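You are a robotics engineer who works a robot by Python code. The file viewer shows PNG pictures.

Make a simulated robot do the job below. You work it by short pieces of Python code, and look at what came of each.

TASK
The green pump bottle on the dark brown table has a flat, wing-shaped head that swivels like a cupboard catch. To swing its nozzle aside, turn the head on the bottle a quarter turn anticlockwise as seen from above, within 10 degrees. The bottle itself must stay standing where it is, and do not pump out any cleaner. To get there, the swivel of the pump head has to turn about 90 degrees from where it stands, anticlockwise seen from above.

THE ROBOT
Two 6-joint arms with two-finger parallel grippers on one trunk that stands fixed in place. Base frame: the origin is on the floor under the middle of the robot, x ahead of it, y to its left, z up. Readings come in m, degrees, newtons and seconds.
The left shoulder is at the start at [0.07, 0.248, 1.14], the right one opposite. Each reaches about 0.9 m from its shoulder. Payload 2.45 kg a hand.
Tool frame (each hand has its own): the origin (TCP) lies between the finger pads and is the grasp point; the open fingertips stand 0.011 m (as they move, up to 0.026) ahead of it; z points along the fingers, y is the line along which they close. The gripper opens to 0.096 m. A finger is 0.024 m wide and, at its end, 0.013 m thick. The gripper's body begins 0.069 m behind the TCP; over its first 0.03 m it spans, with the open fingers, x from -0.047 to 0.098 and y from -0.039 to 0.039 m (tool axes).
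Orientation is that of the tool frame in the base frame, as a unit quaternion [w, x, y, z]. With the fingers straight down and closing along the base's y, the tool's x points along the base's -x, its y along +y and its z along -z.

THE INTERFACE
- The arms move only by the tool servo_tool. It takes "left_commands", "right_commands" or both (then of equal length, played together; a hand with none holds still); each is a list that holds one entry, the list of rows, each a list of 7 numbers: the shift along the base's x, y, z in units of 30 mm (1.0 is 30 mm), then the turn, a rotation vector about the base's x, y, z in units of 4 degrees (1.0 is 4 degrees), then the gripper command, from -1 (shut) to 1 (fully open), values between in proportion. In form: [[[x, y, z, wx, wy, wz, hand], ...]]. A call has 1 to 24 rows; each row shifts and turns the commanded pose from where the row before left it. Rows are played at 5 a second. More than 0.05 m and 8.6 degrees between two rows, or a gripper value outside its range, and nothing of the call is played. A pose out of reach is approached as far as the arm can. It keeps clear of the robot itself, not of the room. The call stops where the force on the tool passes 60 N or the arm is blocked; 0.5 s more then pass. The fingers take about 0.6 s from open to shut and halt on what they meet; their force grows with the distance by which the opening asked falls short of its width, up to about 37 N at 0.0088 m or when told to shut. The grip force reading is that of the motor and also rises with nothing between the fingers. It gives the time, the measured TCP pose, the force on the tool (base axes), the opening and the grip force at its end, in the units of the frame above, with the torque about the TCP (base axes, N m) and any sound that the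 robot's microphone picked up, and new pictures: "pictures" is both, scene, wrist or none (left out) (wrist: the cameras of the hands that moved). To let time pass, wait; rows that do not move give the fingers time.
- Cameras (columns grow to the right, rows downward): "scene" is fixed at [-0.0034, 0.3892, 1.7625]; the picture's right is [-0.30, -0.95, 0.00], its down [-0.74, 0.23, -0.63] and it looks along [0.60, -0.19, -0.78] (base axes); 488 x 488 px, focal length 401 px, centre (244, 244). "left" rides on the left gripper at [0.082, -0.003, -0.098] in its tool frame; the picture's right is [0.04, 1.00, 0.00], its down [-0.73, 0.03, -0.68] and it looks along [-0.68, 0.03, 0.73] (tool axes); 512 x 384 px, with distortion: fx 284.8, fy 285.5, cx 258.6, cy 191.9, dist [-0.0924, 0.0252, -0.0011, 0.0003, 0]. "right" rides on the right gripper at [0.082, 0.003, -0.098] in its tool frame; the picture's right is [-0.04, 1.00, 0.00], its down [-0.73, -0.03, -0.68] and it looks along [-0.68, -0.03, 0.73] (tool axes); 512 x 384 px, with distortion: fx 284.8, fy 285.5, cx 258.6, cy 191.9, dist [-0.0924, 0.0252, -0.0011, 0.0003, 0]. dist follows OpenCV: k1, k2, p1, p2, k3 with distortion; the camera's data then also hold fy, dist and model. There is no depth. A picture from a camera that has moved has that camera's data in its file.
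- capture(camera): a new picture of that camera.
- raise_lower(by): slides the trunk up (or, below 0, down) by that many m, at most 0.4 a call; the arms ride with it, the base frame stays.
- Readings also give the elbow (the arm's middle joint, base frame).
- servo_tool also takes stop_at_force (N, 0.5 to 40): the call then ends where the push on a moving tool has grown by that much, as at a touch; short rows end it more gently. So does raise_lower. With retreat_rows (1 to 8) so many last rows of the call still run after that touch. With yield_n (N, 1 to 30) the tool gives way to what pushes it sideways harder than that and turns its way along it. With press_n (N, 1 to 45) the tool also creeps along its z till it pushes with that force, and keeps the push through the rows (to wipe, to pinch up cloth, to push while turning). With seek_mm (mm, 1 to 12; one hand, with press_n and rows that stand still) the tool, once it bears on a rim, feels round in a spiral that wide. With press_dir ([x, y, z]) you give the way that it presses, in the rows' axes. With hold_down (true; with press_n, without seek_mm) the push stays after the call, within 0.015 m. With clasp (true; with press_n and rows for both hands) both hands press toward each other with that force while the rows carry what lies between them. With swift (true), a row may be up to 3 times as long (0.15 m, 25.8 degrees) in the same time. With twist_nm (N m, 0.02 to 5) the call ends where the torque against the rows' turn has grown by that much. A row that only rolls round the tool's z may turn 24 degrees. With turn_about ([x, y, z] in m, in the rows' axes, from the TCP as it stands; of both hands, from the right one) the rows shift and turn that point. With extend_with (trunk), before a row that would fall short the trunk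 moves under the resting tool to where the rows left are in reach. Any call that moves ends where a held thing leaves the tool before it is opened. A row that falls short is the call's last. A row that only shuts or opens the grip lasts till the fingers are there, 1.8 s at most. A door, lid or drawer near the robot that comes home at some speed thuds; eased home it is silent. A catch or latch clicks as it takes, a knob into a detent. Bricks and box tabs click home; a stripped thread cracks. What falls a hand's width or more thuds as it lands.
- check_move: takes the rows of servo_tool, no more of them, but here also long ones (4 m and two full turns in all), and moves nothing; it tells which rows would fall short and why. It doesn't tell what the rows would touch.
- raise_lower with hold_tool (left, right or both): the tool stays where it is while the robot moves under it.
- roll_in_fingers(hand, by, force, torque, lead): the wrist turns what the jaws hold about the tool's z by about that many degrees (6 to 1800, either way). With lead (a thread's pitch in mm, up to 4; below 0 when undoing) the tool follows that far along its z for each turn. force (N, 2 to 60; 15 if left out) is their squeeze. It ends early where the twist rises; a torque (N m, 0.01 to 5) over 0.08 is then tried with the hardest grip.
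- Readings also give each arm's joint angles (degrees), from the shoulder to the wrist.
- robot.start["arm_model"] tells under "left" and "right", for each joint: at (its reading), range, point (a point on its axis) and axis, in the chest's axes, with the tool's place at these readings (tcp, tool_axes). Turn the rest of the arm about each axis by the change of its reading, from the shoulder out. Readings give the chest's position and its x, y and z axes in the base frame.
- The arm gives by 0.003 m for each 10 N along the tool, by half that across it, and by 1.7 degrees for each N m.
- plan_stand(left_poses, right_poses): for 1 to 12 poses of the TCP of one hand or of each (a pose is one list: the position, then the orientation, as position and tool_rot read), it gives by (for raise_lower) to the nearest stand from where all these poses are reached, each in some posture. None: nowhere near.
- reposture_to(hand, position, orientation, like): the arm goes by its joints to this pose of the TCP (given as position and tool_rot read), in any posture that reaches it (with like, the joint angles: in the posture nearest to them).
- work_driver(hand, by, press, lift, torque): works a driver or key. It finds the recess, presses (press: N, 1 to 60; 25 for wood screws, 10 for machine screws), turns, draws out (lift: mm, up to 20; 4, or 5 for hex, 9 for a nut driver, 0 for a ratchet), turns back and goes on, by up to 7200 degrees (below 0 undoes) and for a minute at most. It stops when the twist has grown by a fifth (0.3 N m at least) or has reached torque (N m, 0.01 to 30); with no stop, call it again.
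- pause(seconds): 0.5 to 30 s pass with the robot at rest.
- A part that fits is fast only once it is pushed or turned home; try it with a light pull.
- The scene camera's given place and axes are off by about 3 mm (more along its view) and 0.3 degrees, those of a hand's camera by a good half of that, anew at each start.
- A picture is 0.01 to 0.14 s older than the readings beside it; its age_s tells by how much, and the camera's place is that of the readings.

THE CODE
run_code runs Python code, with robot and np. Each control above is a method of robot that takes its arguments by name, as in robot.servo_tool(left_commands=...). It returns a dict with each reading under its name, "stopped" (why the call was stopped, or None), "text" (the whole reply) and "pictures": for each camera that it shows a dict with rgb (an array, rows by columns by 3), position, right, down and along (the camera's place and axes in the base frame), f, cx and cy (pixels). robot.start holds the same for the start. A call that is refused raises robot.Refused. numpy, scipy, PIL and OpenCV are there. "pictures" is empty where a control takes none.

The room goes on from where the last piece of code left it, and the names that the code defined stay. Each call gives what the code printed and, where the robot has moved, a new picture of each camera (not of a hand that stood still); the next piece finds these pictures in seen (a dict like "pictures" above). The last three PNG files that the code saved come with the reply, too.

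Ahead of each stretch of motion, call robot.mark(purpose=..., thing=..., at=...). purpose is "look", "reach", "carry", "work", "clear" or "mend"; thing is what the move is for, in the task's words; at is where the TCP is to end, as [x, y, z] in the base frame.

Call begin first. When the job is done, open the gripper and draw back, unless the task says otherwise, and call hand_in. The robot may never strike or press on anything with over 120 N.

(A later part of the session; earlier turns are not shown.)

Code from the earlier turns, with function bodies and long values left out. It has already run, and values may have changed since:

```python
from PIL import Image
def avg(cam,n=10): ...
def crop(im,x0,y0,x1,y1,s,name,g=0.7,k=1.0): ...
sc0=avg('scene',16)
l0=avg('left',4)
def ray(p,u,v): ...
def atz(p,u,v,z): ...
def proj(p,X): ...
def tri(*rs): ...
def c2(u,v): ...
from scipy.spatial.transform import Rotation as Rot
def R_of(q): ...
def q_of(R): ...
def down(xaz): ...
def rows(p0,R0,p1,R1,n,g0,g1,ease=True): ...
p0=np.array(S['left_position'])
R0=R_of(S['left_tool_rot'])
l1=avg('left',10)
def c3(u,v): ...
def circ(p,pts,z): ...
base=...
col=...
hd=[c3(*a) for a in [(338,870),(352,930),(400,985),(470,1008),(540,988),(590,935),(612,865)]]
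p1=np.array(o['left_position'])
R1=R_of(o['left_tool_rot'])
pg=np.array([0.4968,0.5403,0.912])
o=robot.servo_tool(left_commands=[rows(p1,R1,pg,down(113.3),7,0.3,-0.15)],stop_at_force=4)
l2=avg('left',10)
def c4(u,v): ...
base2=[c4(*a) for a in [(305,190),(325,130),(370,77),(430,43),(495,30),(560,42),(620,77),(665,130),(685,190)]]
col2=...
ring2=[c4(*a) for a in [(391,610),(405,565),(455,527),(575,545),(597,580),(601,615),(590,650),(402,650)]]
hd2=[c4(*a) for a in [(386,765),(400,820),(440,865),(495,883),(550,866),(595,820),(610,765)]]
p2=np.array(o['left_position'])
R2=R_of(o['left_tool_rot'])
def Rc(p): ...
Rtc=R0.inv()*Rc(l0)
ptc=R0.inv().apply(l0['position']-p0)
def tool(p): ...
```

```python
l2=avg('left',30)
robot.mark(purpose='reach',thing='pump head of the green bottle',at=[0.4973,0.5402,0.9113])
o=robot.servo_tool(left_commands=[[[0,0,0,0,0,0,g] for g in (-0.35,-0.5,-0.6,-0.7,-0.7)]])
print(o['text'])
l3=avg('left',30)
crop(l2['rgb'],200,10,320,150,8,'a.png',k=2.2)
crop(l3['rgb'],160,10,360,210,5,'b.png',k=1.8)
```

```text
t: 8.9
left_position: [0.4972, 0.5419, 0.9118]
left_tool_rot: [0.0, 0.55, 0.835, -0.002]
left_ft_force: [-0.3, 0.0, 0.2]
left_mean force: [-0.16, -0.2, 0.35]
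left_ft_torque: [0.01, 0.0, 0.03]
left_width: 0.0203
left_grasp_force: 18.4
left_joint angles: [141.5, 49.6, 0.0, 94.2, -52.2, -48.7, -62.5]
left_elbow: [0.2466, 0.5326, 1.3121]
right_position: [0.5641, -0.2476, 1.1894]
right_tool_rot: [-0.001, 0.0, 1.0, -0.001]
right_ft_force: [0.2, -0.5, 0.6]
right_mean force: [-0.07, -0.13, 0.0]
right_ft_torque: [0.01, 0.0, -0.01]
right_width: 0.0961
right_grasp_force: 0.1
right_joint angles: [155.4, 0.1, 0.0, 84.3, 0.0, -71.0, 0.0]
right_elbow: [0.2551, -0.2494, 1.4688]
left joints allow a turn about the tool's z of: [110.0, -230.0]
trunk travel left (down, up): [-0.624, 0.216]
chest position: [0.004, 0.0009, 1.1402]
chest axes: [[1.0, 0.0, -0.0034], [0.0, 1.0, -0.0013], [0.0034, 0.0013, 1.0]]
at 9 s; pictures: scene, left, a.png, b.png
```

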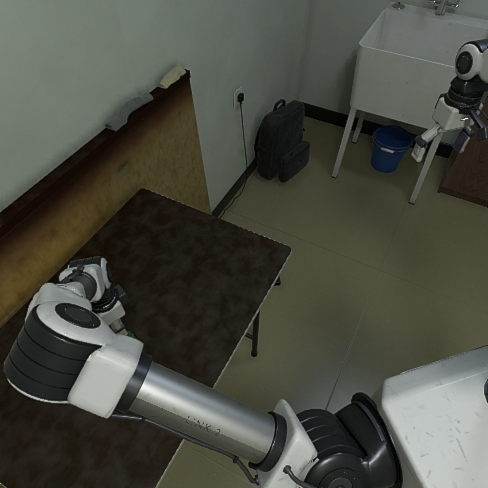

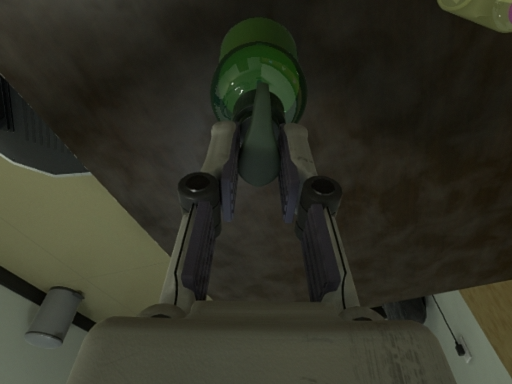

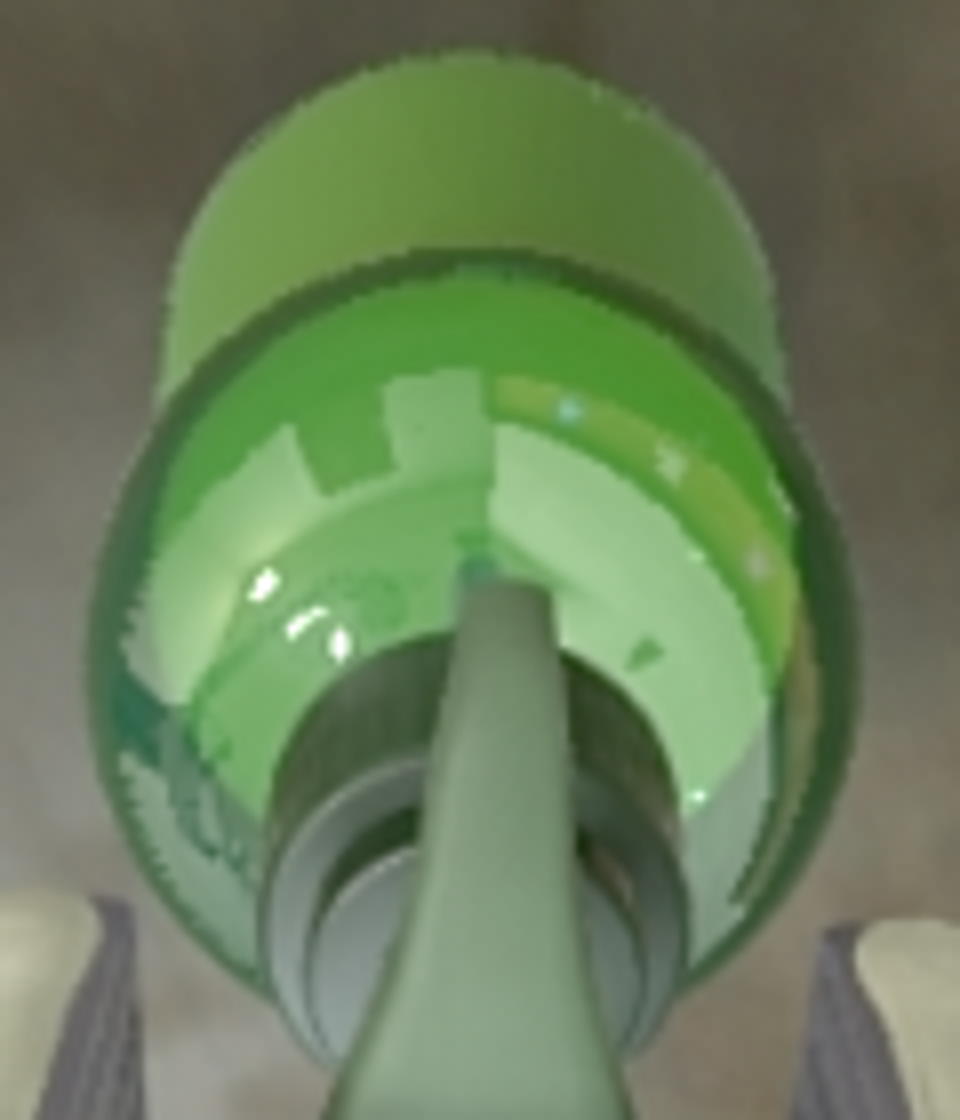

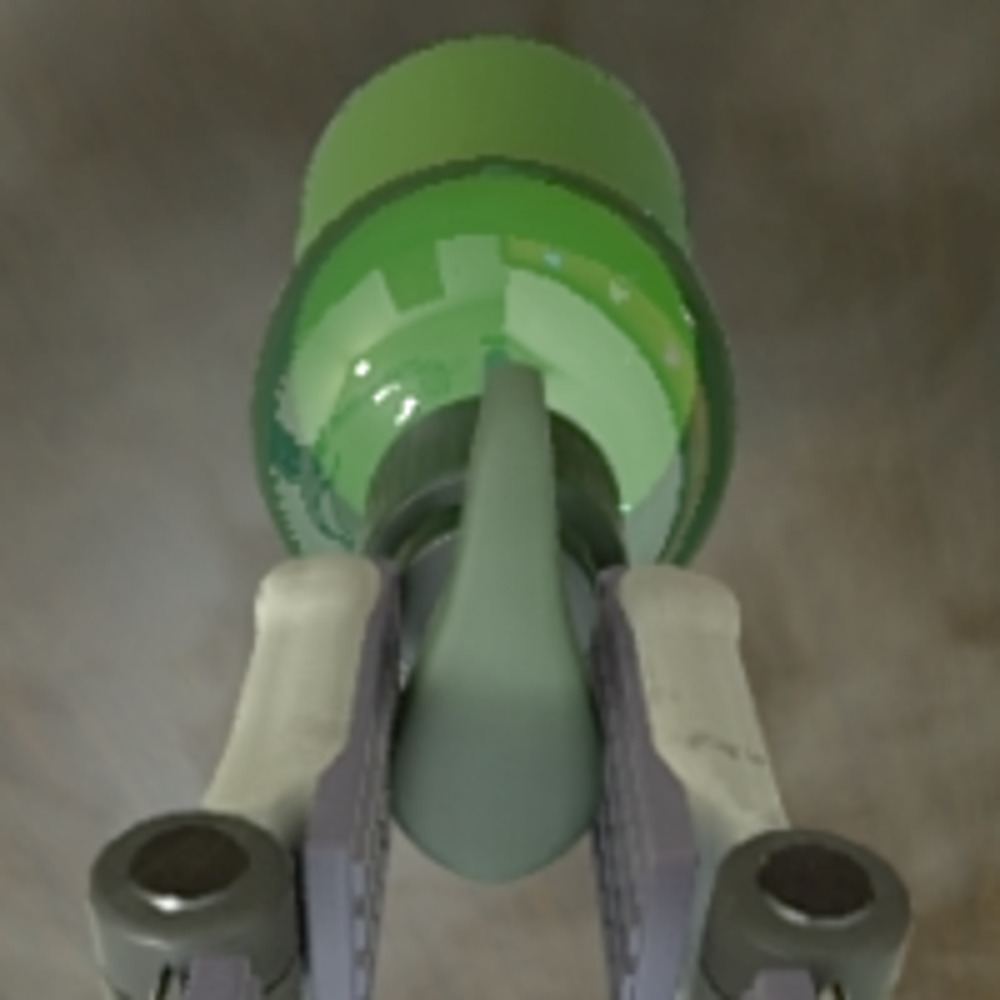

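```python
from scipy.ndimage import map_coordinates,gaussian_filter,gaussian_filter1d
l3=avg('left',100)
def unwrap(p,C,prof,az):
    out=[]
    for r,z in prof:
        X=np.stack([C[0]+r*np.cos(np.radians(az)),C[1]+r*np.sin(np.radians(az)),0*az+z],1)
        uv=proj(p,X); out.append(map_coordinates(p['rgb'].mean(2),[uv[:,1],uv[:,0]],order=3))
    return np.array(out)
def hp(p,name):
    g=p['rgb'].mean(2); h=g-gaussian_filter(g,2)
    Image.fromarray(np.clip(128+h[10:140,200:320]*35,0,255).astype(np.uint8)).resize((960,1040),Image.BICUBIC).save(name)
hp(l3,'a.png')
az=np.arange(113-80,113+80,0.25)
U=unwrap(l3,(0.4968,0.541),[(0.0149,z) for z in np.linspace(0.853,0.873,60)],az)
H=U-gaussian_filter1d(U,24,axis=1)
Image.fromarray(np.clip(128+H*50,0,255).astype(np.uint8)).resize((1280,360)).save('b.png')
print(tool(l3)[0])
```

```text
[0.4977 0.54   0.9114]
at 9 s; pictures: a.png, b.png
```

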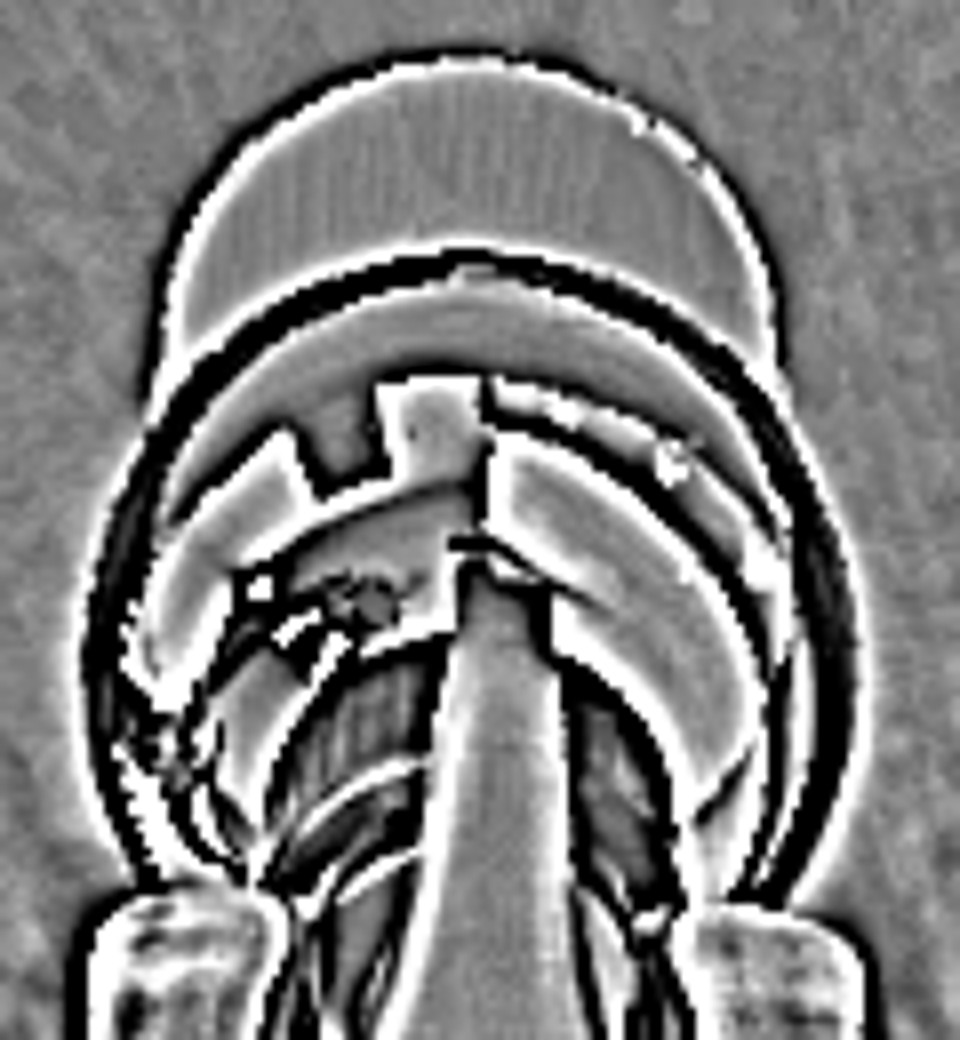

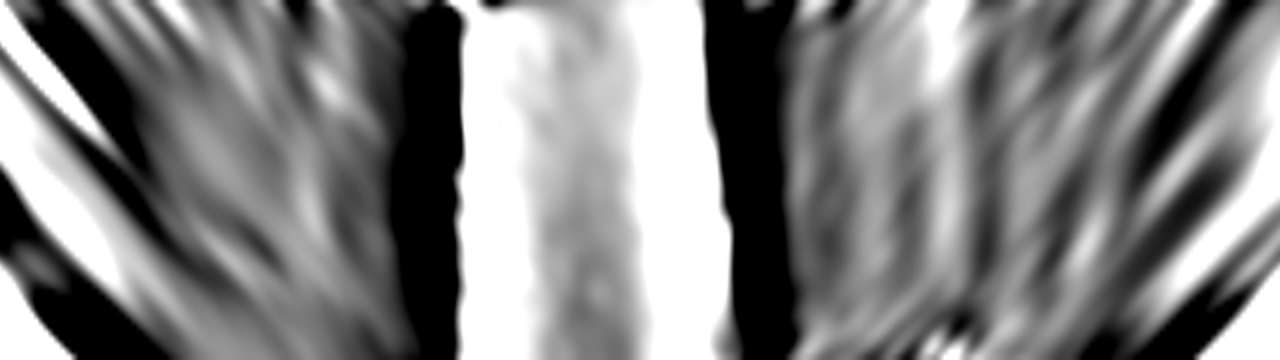

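```python
def facets(p,C,a0,name=None,zs=np.linspace(0.756,0.785,40),r=0.0335,w=45):
    az=np.arange(a0-w,a0+w,0.2)
    U=unwrap(p,C,[(r,z) for z in zs],az)
    H=U-gaussian_filter1d(U,20,axis=1,mode='nearest')
    if name: Image.fromarray(np.clip(128+H*200,0,255).astype(np.uint8)).resize((1350,360)).save(name)
    s=H.mean(0)*np.hanning(len(az))
    return {N:(round(abs(c)/len(az)*4,3),round(np.degrees(np.angle(c)))) for N in (24,32,36,40,48,56,60,64,72,80,90,96,112,128) for c in [np.sum(s*np.exp(-1j*N*np.radians(az)))]}
print(facets(l3,(0.4968,0.541),113,'a.png'))
print(facets(l2,(0.4968,0.541),113,'b.png'))
print(facets(l1,(0.4966,0.541),113,'c.png'))
```

```text
{24: (np.float64(0.13), 75), 32: (np.float64(0.067), 64), 36: (np.float64(0.144), 43), 40: (np.float64(0.039), 44), 48: (np.float64(0.027), 117), 56: (np.float64(0.186), 139), 60: (np.float64(0.148), 81), 64: (np.float64(0.058), -6), 72: (np.float64(0.095), -94), 80: (np.float64(0.057), 134), 90: (np.float64(0.055), 24), 96: (np.float64(0.033), 9), 112: (np.float64(0.049), 37), 128: (np.float64(0.037), 177)}
{24: (np.float64(0.047), 76), 32: (np.float64(0.076), -159), 36: (np.float64(0.078), 126), 40: (np.float64(0.014), -97), 48: (np.float64(0.085), 148), 56: (np.float64(0.192), 101), 60: (np.float64(0.18), 65), 64: (np.float64(0.12), 32), 72: (np.float64(0.095), 27), 80: (np.float64(0.007), 152), 90: (np.float64(0.09), 83), 96: (np.float64(0.038), -111), 112: (np.float64(0.031), 153), 128: (np.float64(0.02), 38)}
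{24: (np.float64(0.119), 173), 32: (np.float64(0.113), 164), 36: (np.float64(0.069), 97), 40: (np.float64(0.066), 75), 48: (np.float64(0.035), -9), 56: (np.float64(0.131), -48), 60: (np.float64(0.083), -75), 64: (np.float64(0.147), -90), 72: (np.float64(0.07), -130), 80: (np.float64(0.081), 160), 90: (np.float64(0.029), -145), 96: (np.float64(0.047), 75), 112: (np.float64(0.073), -74), 128: (np.float64(0.008), -58)}
at 9 s; pictures: a.png, b.png, c.png
```

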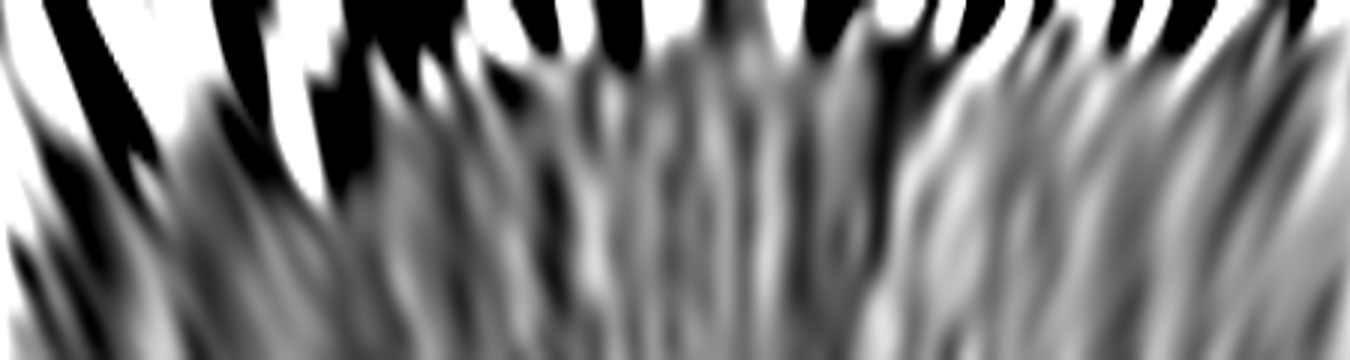

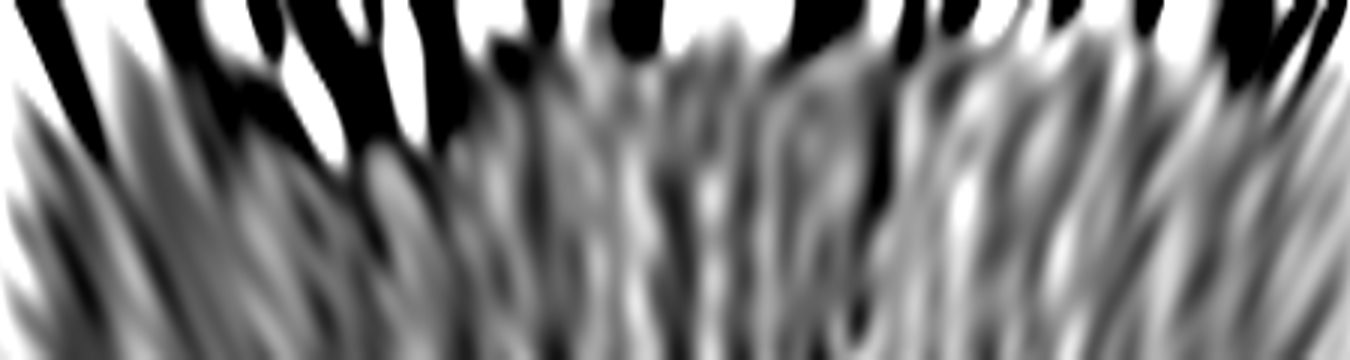

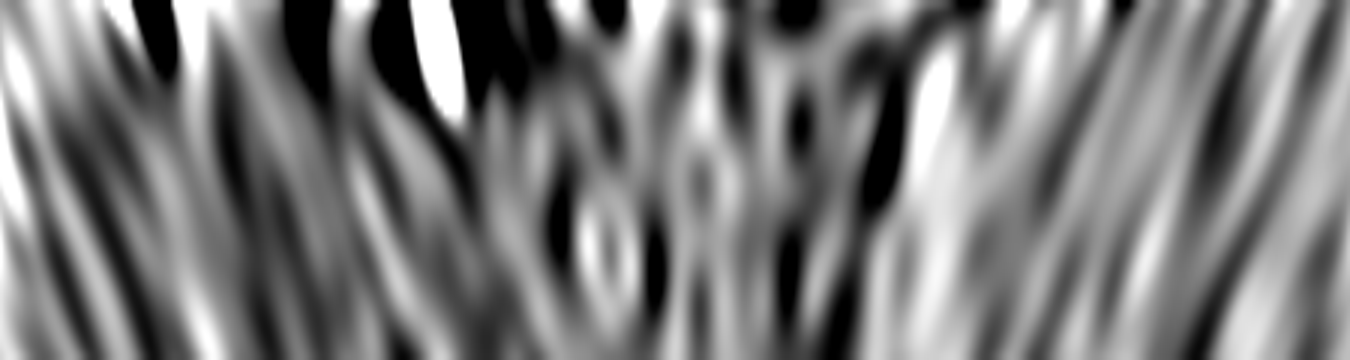

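```python
robot.mark(purpose='work',thing='pump head of the green bottle',at=[0.4974,0.5403,0.9107])
degs=[1.5,3,4.5,5,5,5,4,2]
dz=[-0.0004,-0.0003,0,0,0,0,0,0]
o=robot.servo_tool(left_commands=[[[0,0,z/0.03,0,0,d/4,-0.7] for d,z in zip(degs,dz)]],twist_nm=0.3)
print(o['text'])
l4=avg('left',60)
t,R=tool(l4); print(t,R.as_matrix()[:,2],np.degrees(np.arctan2(*R.as_matrix()[[1,0],0])))
crop(l4['rgb'],160,10,360,210,5,'b.png',k=1.8); hp(l4,'a.png')
```

```text
t: 10.9
left_position: [0.4971, 0.5423, 0.9118]
left_tool_rot: [0.001, 0.314, 0.949, -0.003]
left_ft_force: [0.6, -1.3, 3.4]
left_ft_torque: [0.07, 0.01, 0.01]
left_width: 0.0203
left_grasp_force: 18.9
left_joint angles: [141.6, 49.8, 0.0, 94.2, -52.2, -48.7, -32.6]
left_elbow: [0.2439, 0.5357, 1.3106]
right_position: [0.5641, -0.2476, 1.1893]
right_tool_rot: [-0.001, 0.0, 1.0, -0.001]
right_ft_force: [0.3, 0.1, 0.0]
right_ft_torque: [0.0, -0.01, -0.02]
right_width: 0.0961
right_grasp_force: 0.1
right_joint angles: [155.4, 0.0, 0.0, 84.3, 0.0, -71.0, 0.0]
right_elbow: [0.2558, -0.2493, 1.4689]
left joints allow a turn about the tool's z of: [140.0, -200.0]
trunk travel left (down, up): [-0.624, 0.216]
chest position: [0.0039, 0.0007, 1.1402]
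chest axes: [[1.0, -0.0001, -0.0033], [0.0001, 1.0, -0.0011], [0.0033, 0.0011, 1.0]]
[0.4962 0.5416 0.9118] [ 0.0028 -0.0028 -1.    ] 143.3829736422784
at 11 s; pictures: scene, left, b.png, a.png
```

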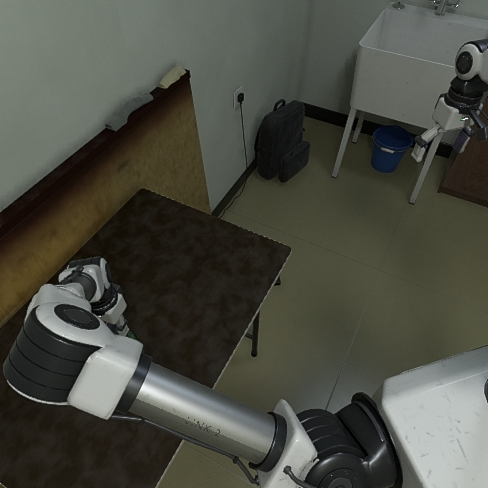

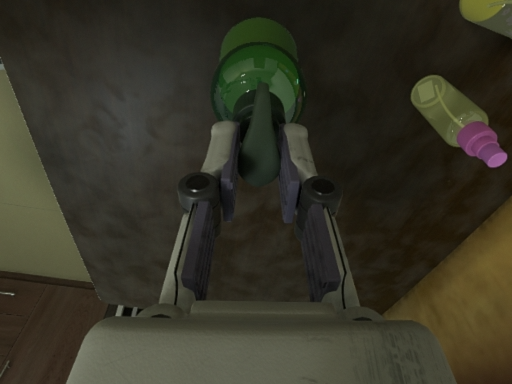

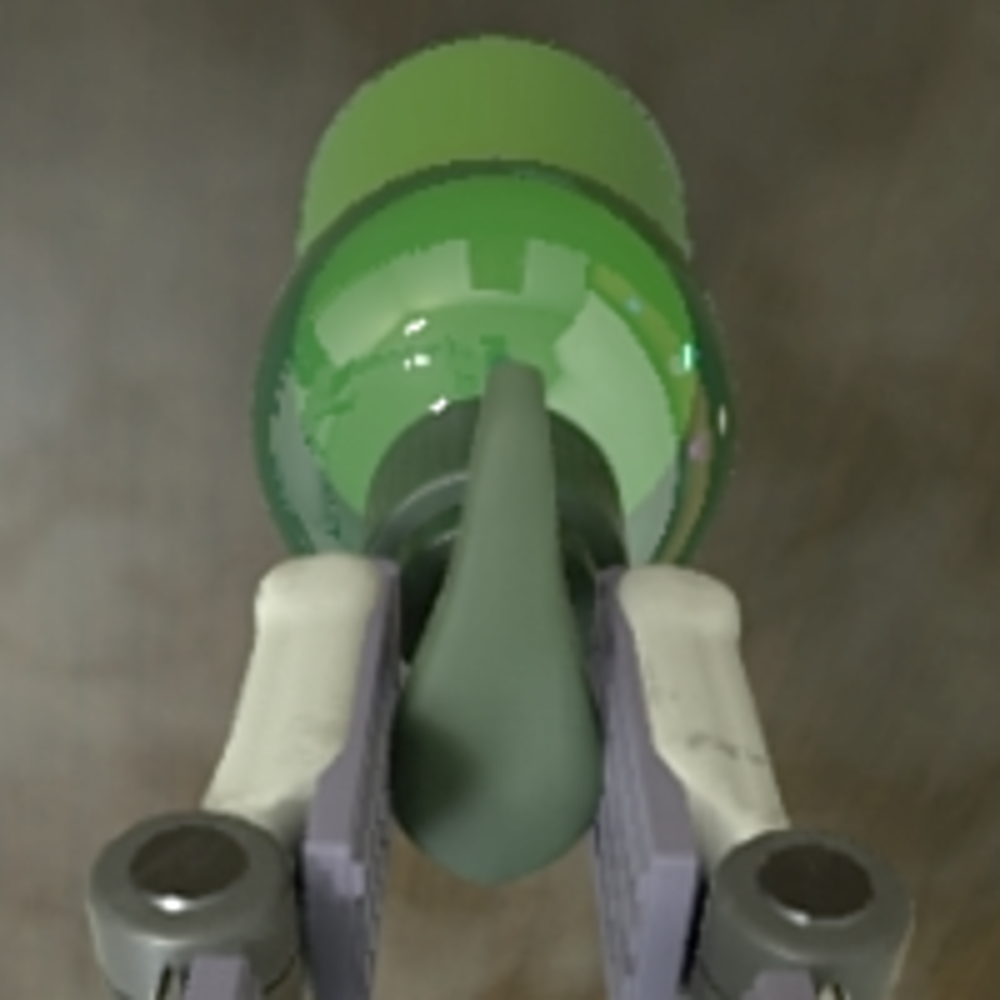

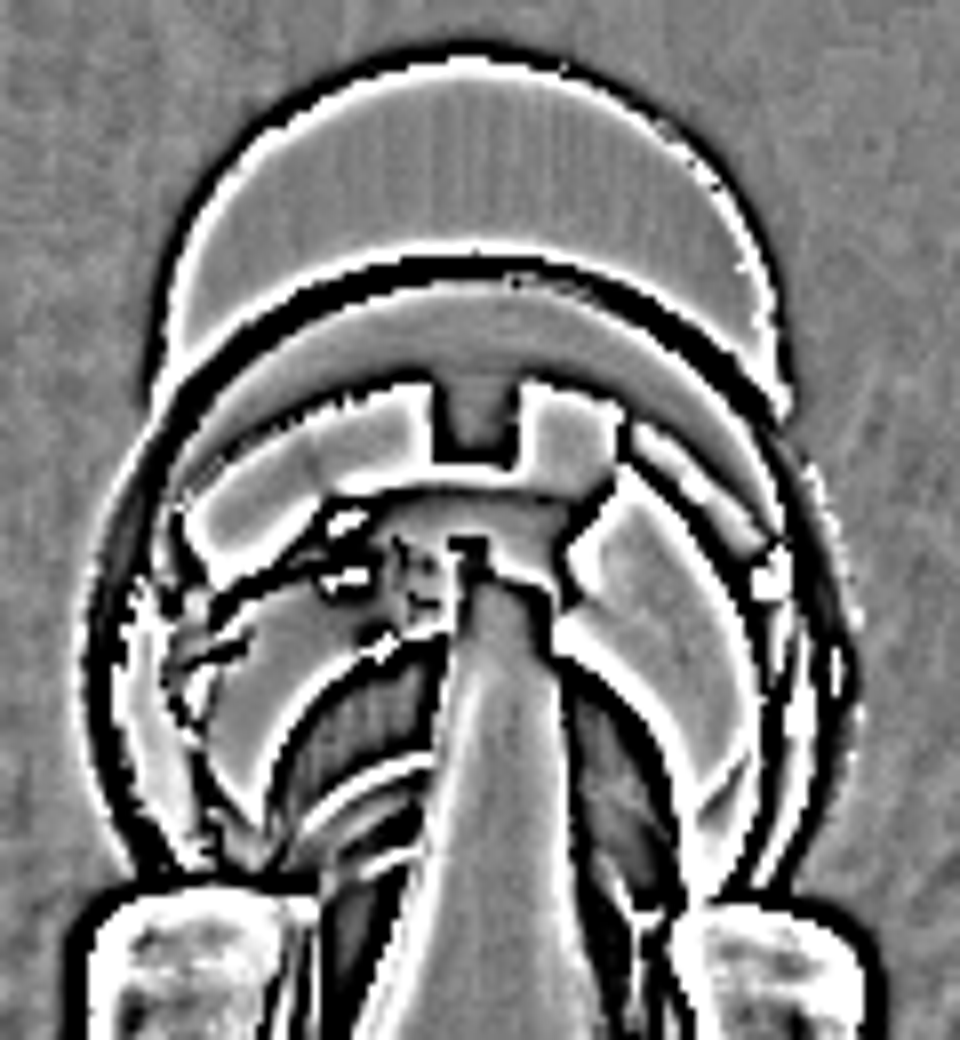

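```python
robot.mark(purpose='work',thing='pump head of the green bottle',at=[0.4974,0.5403,0.9107])
degs=[2,4]+[5]*9+[4.5,3,1.5]
print(sum(degs))
o=robot.servo_tool(left_commands=[[[0,0,0,0,0,d/4,-0.7] for d in degs]],twist_nm=0.3)
print(o['text'])
l5=avg('left',40)
t,R=tool(l5); print(t,R.as_matrix()[:,2],np.degrees(np.arctan2(*R.as_matrix()[[1,0],0])))
crop(l5['rgb'],160,10,360,210,5,'b.png',k=1.8)
```

```text
60.0
t: 14.1
left_position: [0.4973, 0.541, 0.9119]
left_tool_rot: [0.0, -0.201, 0.98, -0.002]
left_ft_force: [-0.3, -0.6, 2.8]
left_ft_torque: [0.02, -0.02, 0.01]
left_width: 0.0203
left_grasp_force: 18.5
left_joint angles: [141.4, 49.4, 0.0, 94.2, -52.0, -48.5, 27.3]
left_elbow: [0.2462, 0.5343, 1.3101]
right_position: [0.5638, -0.2479, 1.1895]
right_tool_rot: [-0.001, 0.0, 1.0, 0.0]
right_ft_force: [0.7, 0.0, -0.4]
right_ft_torque: [-0.01, -0.01, -0.01]
right_width: 0.0961
right_grasp_force: 0.1
right_joint angles: [155.4, 0.0, 0.0, 84.3, 0.0, -71.0, 0.0]
right_elbow: [0.2537, -0.2482, 1.4665]
left joints allow a turn about the tool's z of: [200.0, -140.0]
trunk travel left (down, up): [-0.624, 0.216]
chest position: [0.0036, 0.0005, 1.1402]
chest axes: [[1.0, 0.0, -0.0031], [0.0, 1.0, -0.001], [0.0031, 0.001, 1.0]]
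[0.4973 0.5407 0.9114] [-0.0022 -0.0023 -1.    ] -156.78855895286912
at 14 s; pictures: scene, left, b.png
```

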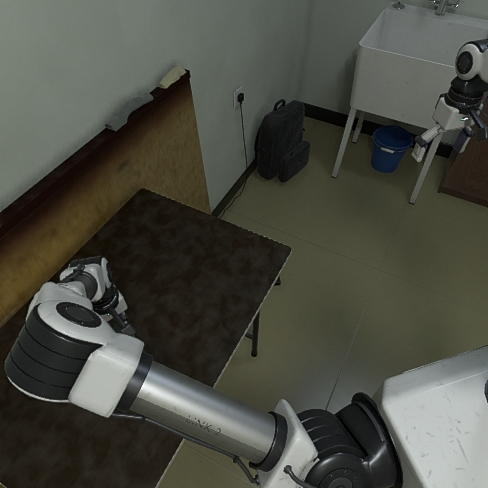

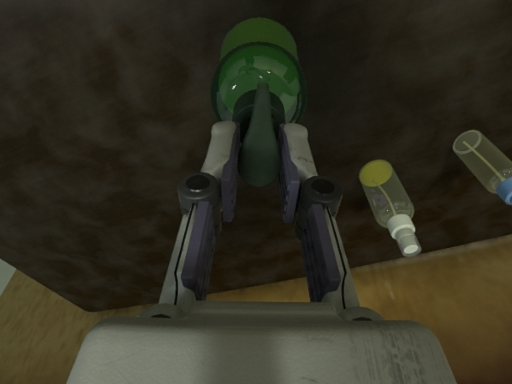

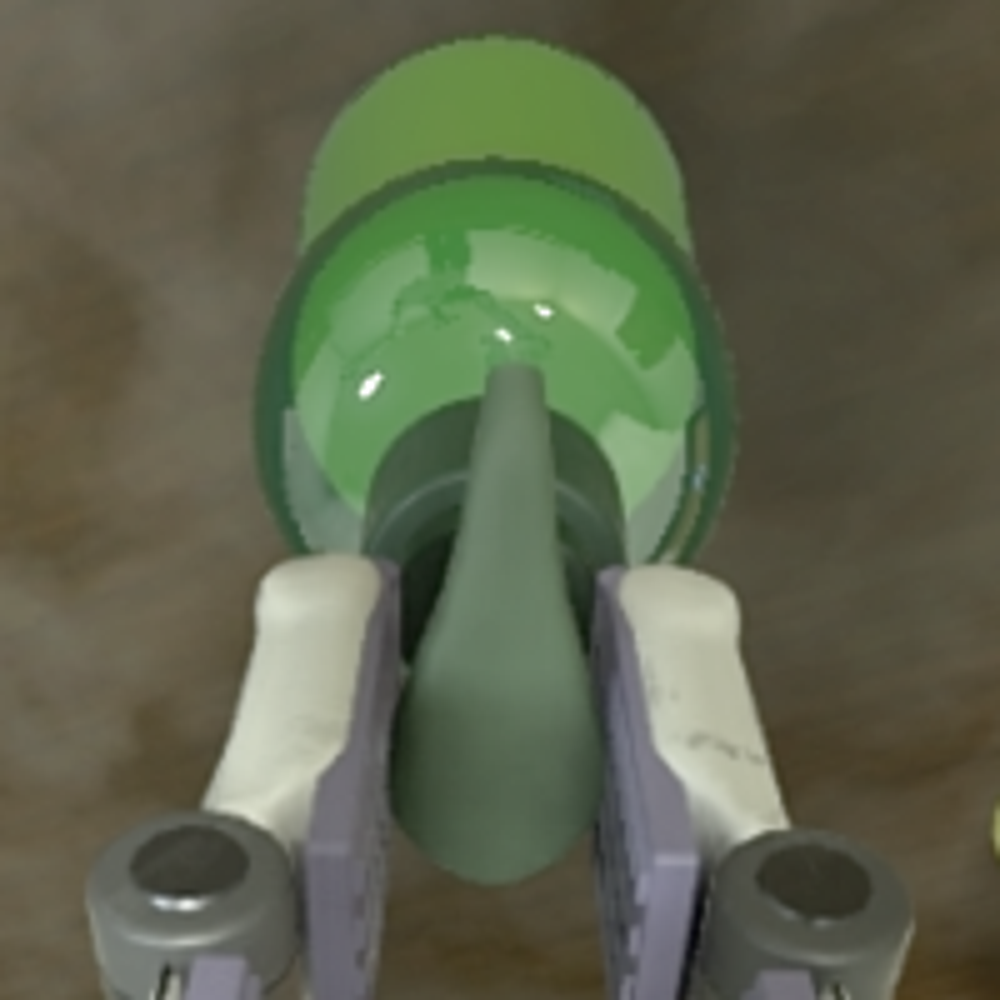

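```python
p5=np.array(o['left_position'])
steps=[(0,0,0,-0.45),(0,0,0,-0.1),(0,0,0,0.2),(0,0,0.008,0.5),(0,0,0.018,0.8),(0,0,0.026,1),(0.002,-0.006,0.028,1),(0.005,-0.016,0.024,1),(0.008,-0.026,0.018,1),(0.009,-0.030,0.012,1),(0.008,-0.028,0.008,1),(0.006,-0.020,0.004,1),(0.002,-0.009,0.002,1)]
rr=[[x/0.03,y/0.03,z/0.03,0,0,0,g] for x,y,z,g in steps]
end=p5+np.array(steps)[:,:3].sum(0)
c=robot.check_move(left_commands=[rr])['text'];print(c,end)
if 'every row' in c:
    robot.mark(purpose='clear',thing='pump head of the green bottle',at=end.tolist())
    o=robot.servo_tool(left_commands=[rr]);print(o['text'])
    sc2=avg('scene',16)
    crop(np.concatenate([sc0['rgb'][305:375,90:160],sc2['rgb'][305:375,90:160]],1),0,0,140,70,10,'a.png',k=1.5)
    crop(sc2['rgb'],0,160,300,488,3,'b.png',k=1.2)
```

```text
every row is in reach [0.5373 0.406  1.0599]
t: 17.9
left_position: [0.5362, 0.4069, 1.059]
left_tool_rot: [-0.001, -0.203, 0.979, 0.002]
left_ft_force: [-0.6, 0.1, -0.7]
left_ft_torque: [0.01, 0.03, 0.01]
left_width: 0.096
left_grasp_force: 0.1
left_joint angles: [151.2, 25.1, 0.0, 96.7, -27.1, -55.2, 26.9]
left_elbow: [0.2608, 0.4073, 1.4251]
right_position: [0.563, -0.2489, 1.1894]
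right_tool_rot: [-0.001, 0.0, 1.0, -0.001]
right_ft_force: [0.9, -0.5, 1.3]
right_ft_torque: [0.01, -0.03, -0.01]
right_width: 0.0961
right_grasp_force: 0.0
right_joint angles: [155.5, 0.0, 0.0, 84.3, 0.0, -71.1, 0.0]
right_elbow: [0.2533, -0.2481, 1.4682]
left joints allow a turn about the tool's z of: [190.0, -140.0]
trunk travel left (down, up): [-0.624, 0.216]
chest position: [0.0034, 0.0003, 1.1406]
chest axes: [[1.0, 0.0001, -0.0037], [-0.0001, 1.0, -0.0005], [0.0037, 0.0005, 1.0]]
at 18 s; pictures: scene, left, a.png, b.png
```

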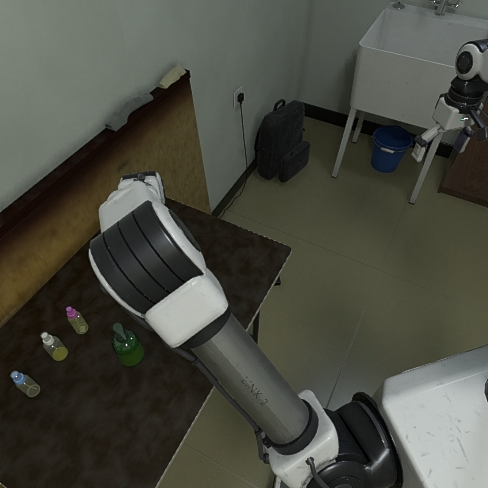

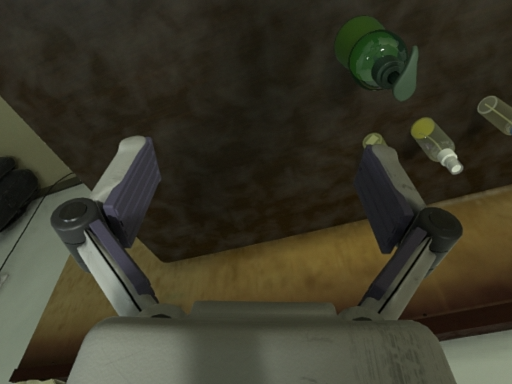

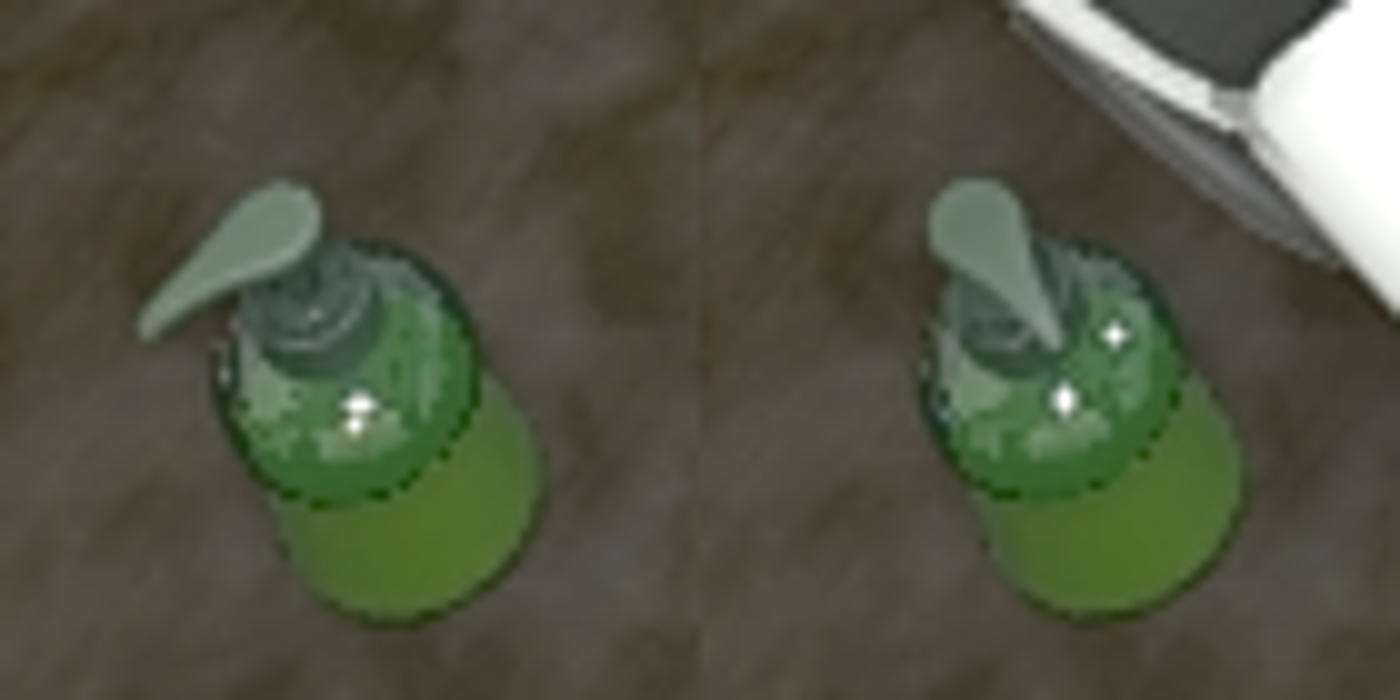

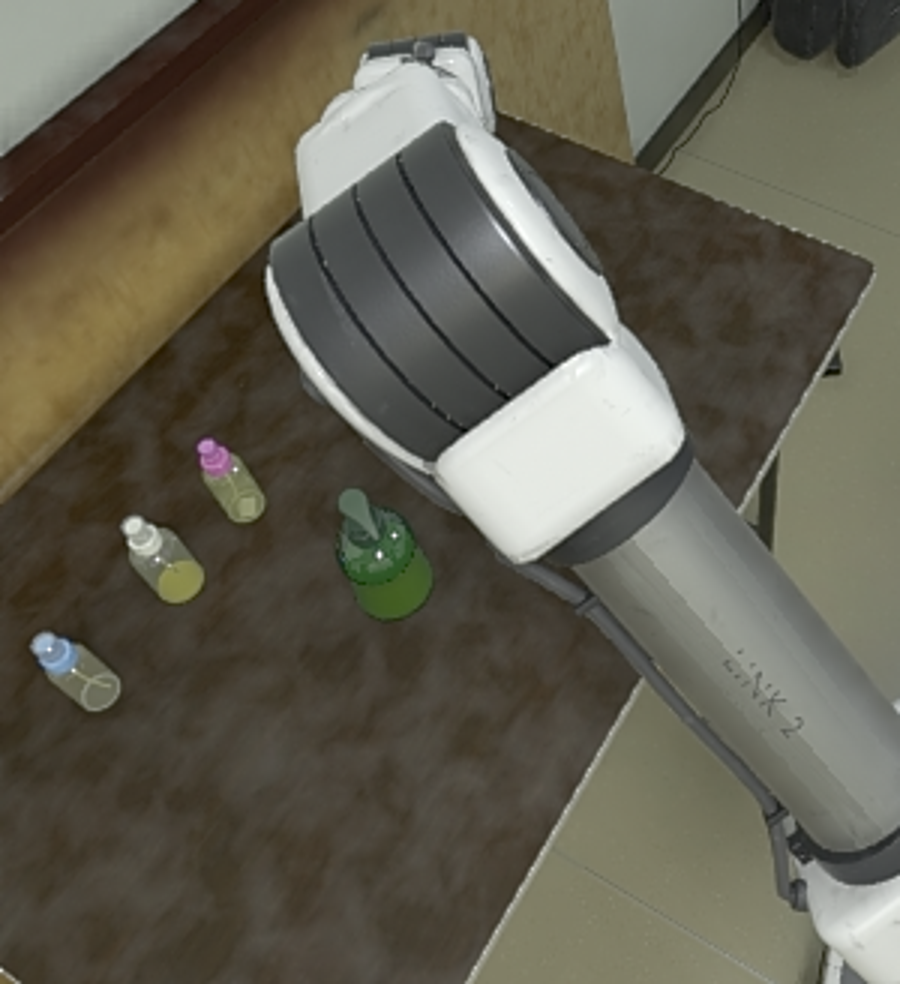

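```python
def ang(p,h,t):
    d=atz(p,*t,0.902)-atz(p,*h,0.907); return np.degrees(np.arctan2(d[1],d[0]))%360,np.linalg.norm(d[:2])
print(ang(sc0,(117.5,327.5),(104.2,338.8)),ang(sc2,(117.5,327.5),(125.7,339.8)))
l6=avg('left',20)
print(ang(l6,(404,91),(416,46)))
crop(l6['rgb'],320,0,440,120,8,'a.png',k=1.8)
```

```text
(np.float64(117.0680103247291), np.float64(0.03749226964920041)) (np.float64(201.9134084606395), np.float64(0.037022931806360626))
(np.float64(205.18786001312088), np.float64(0.03812532754400379))
at 18 s; pictures: a.png
```

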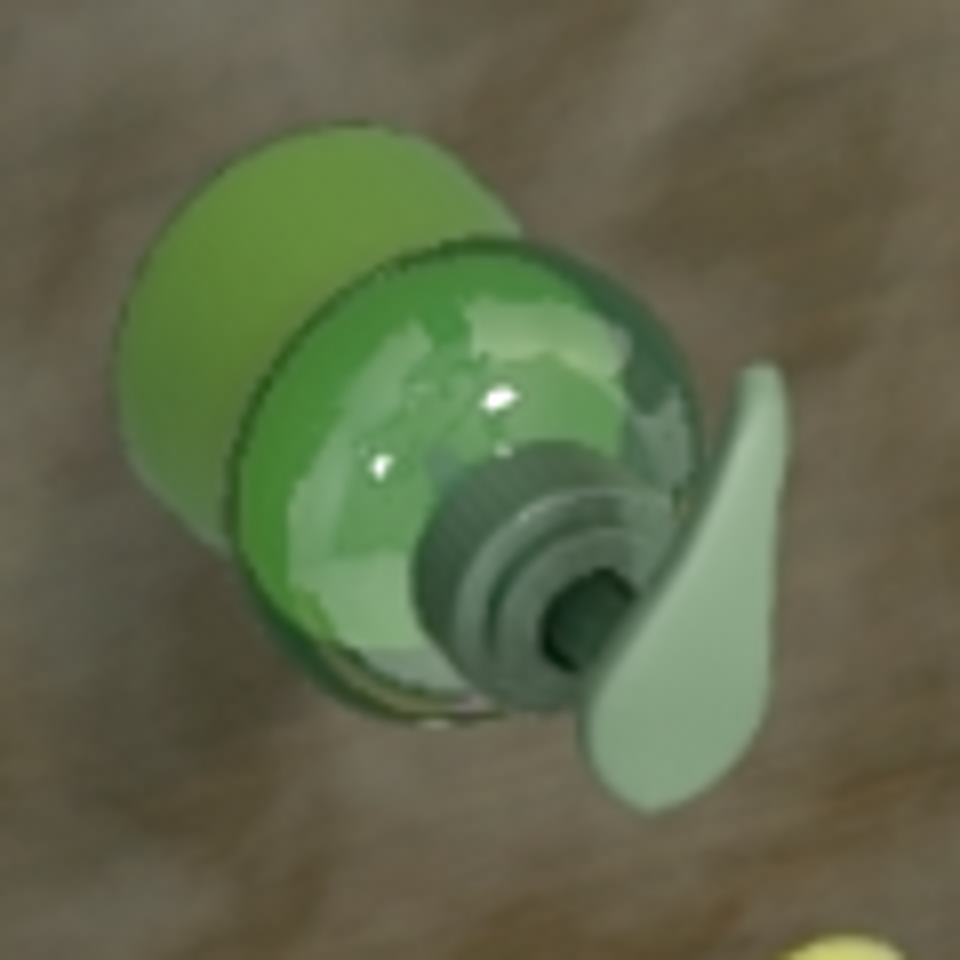

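Request:
hand_in()

```text
Handed in.
```

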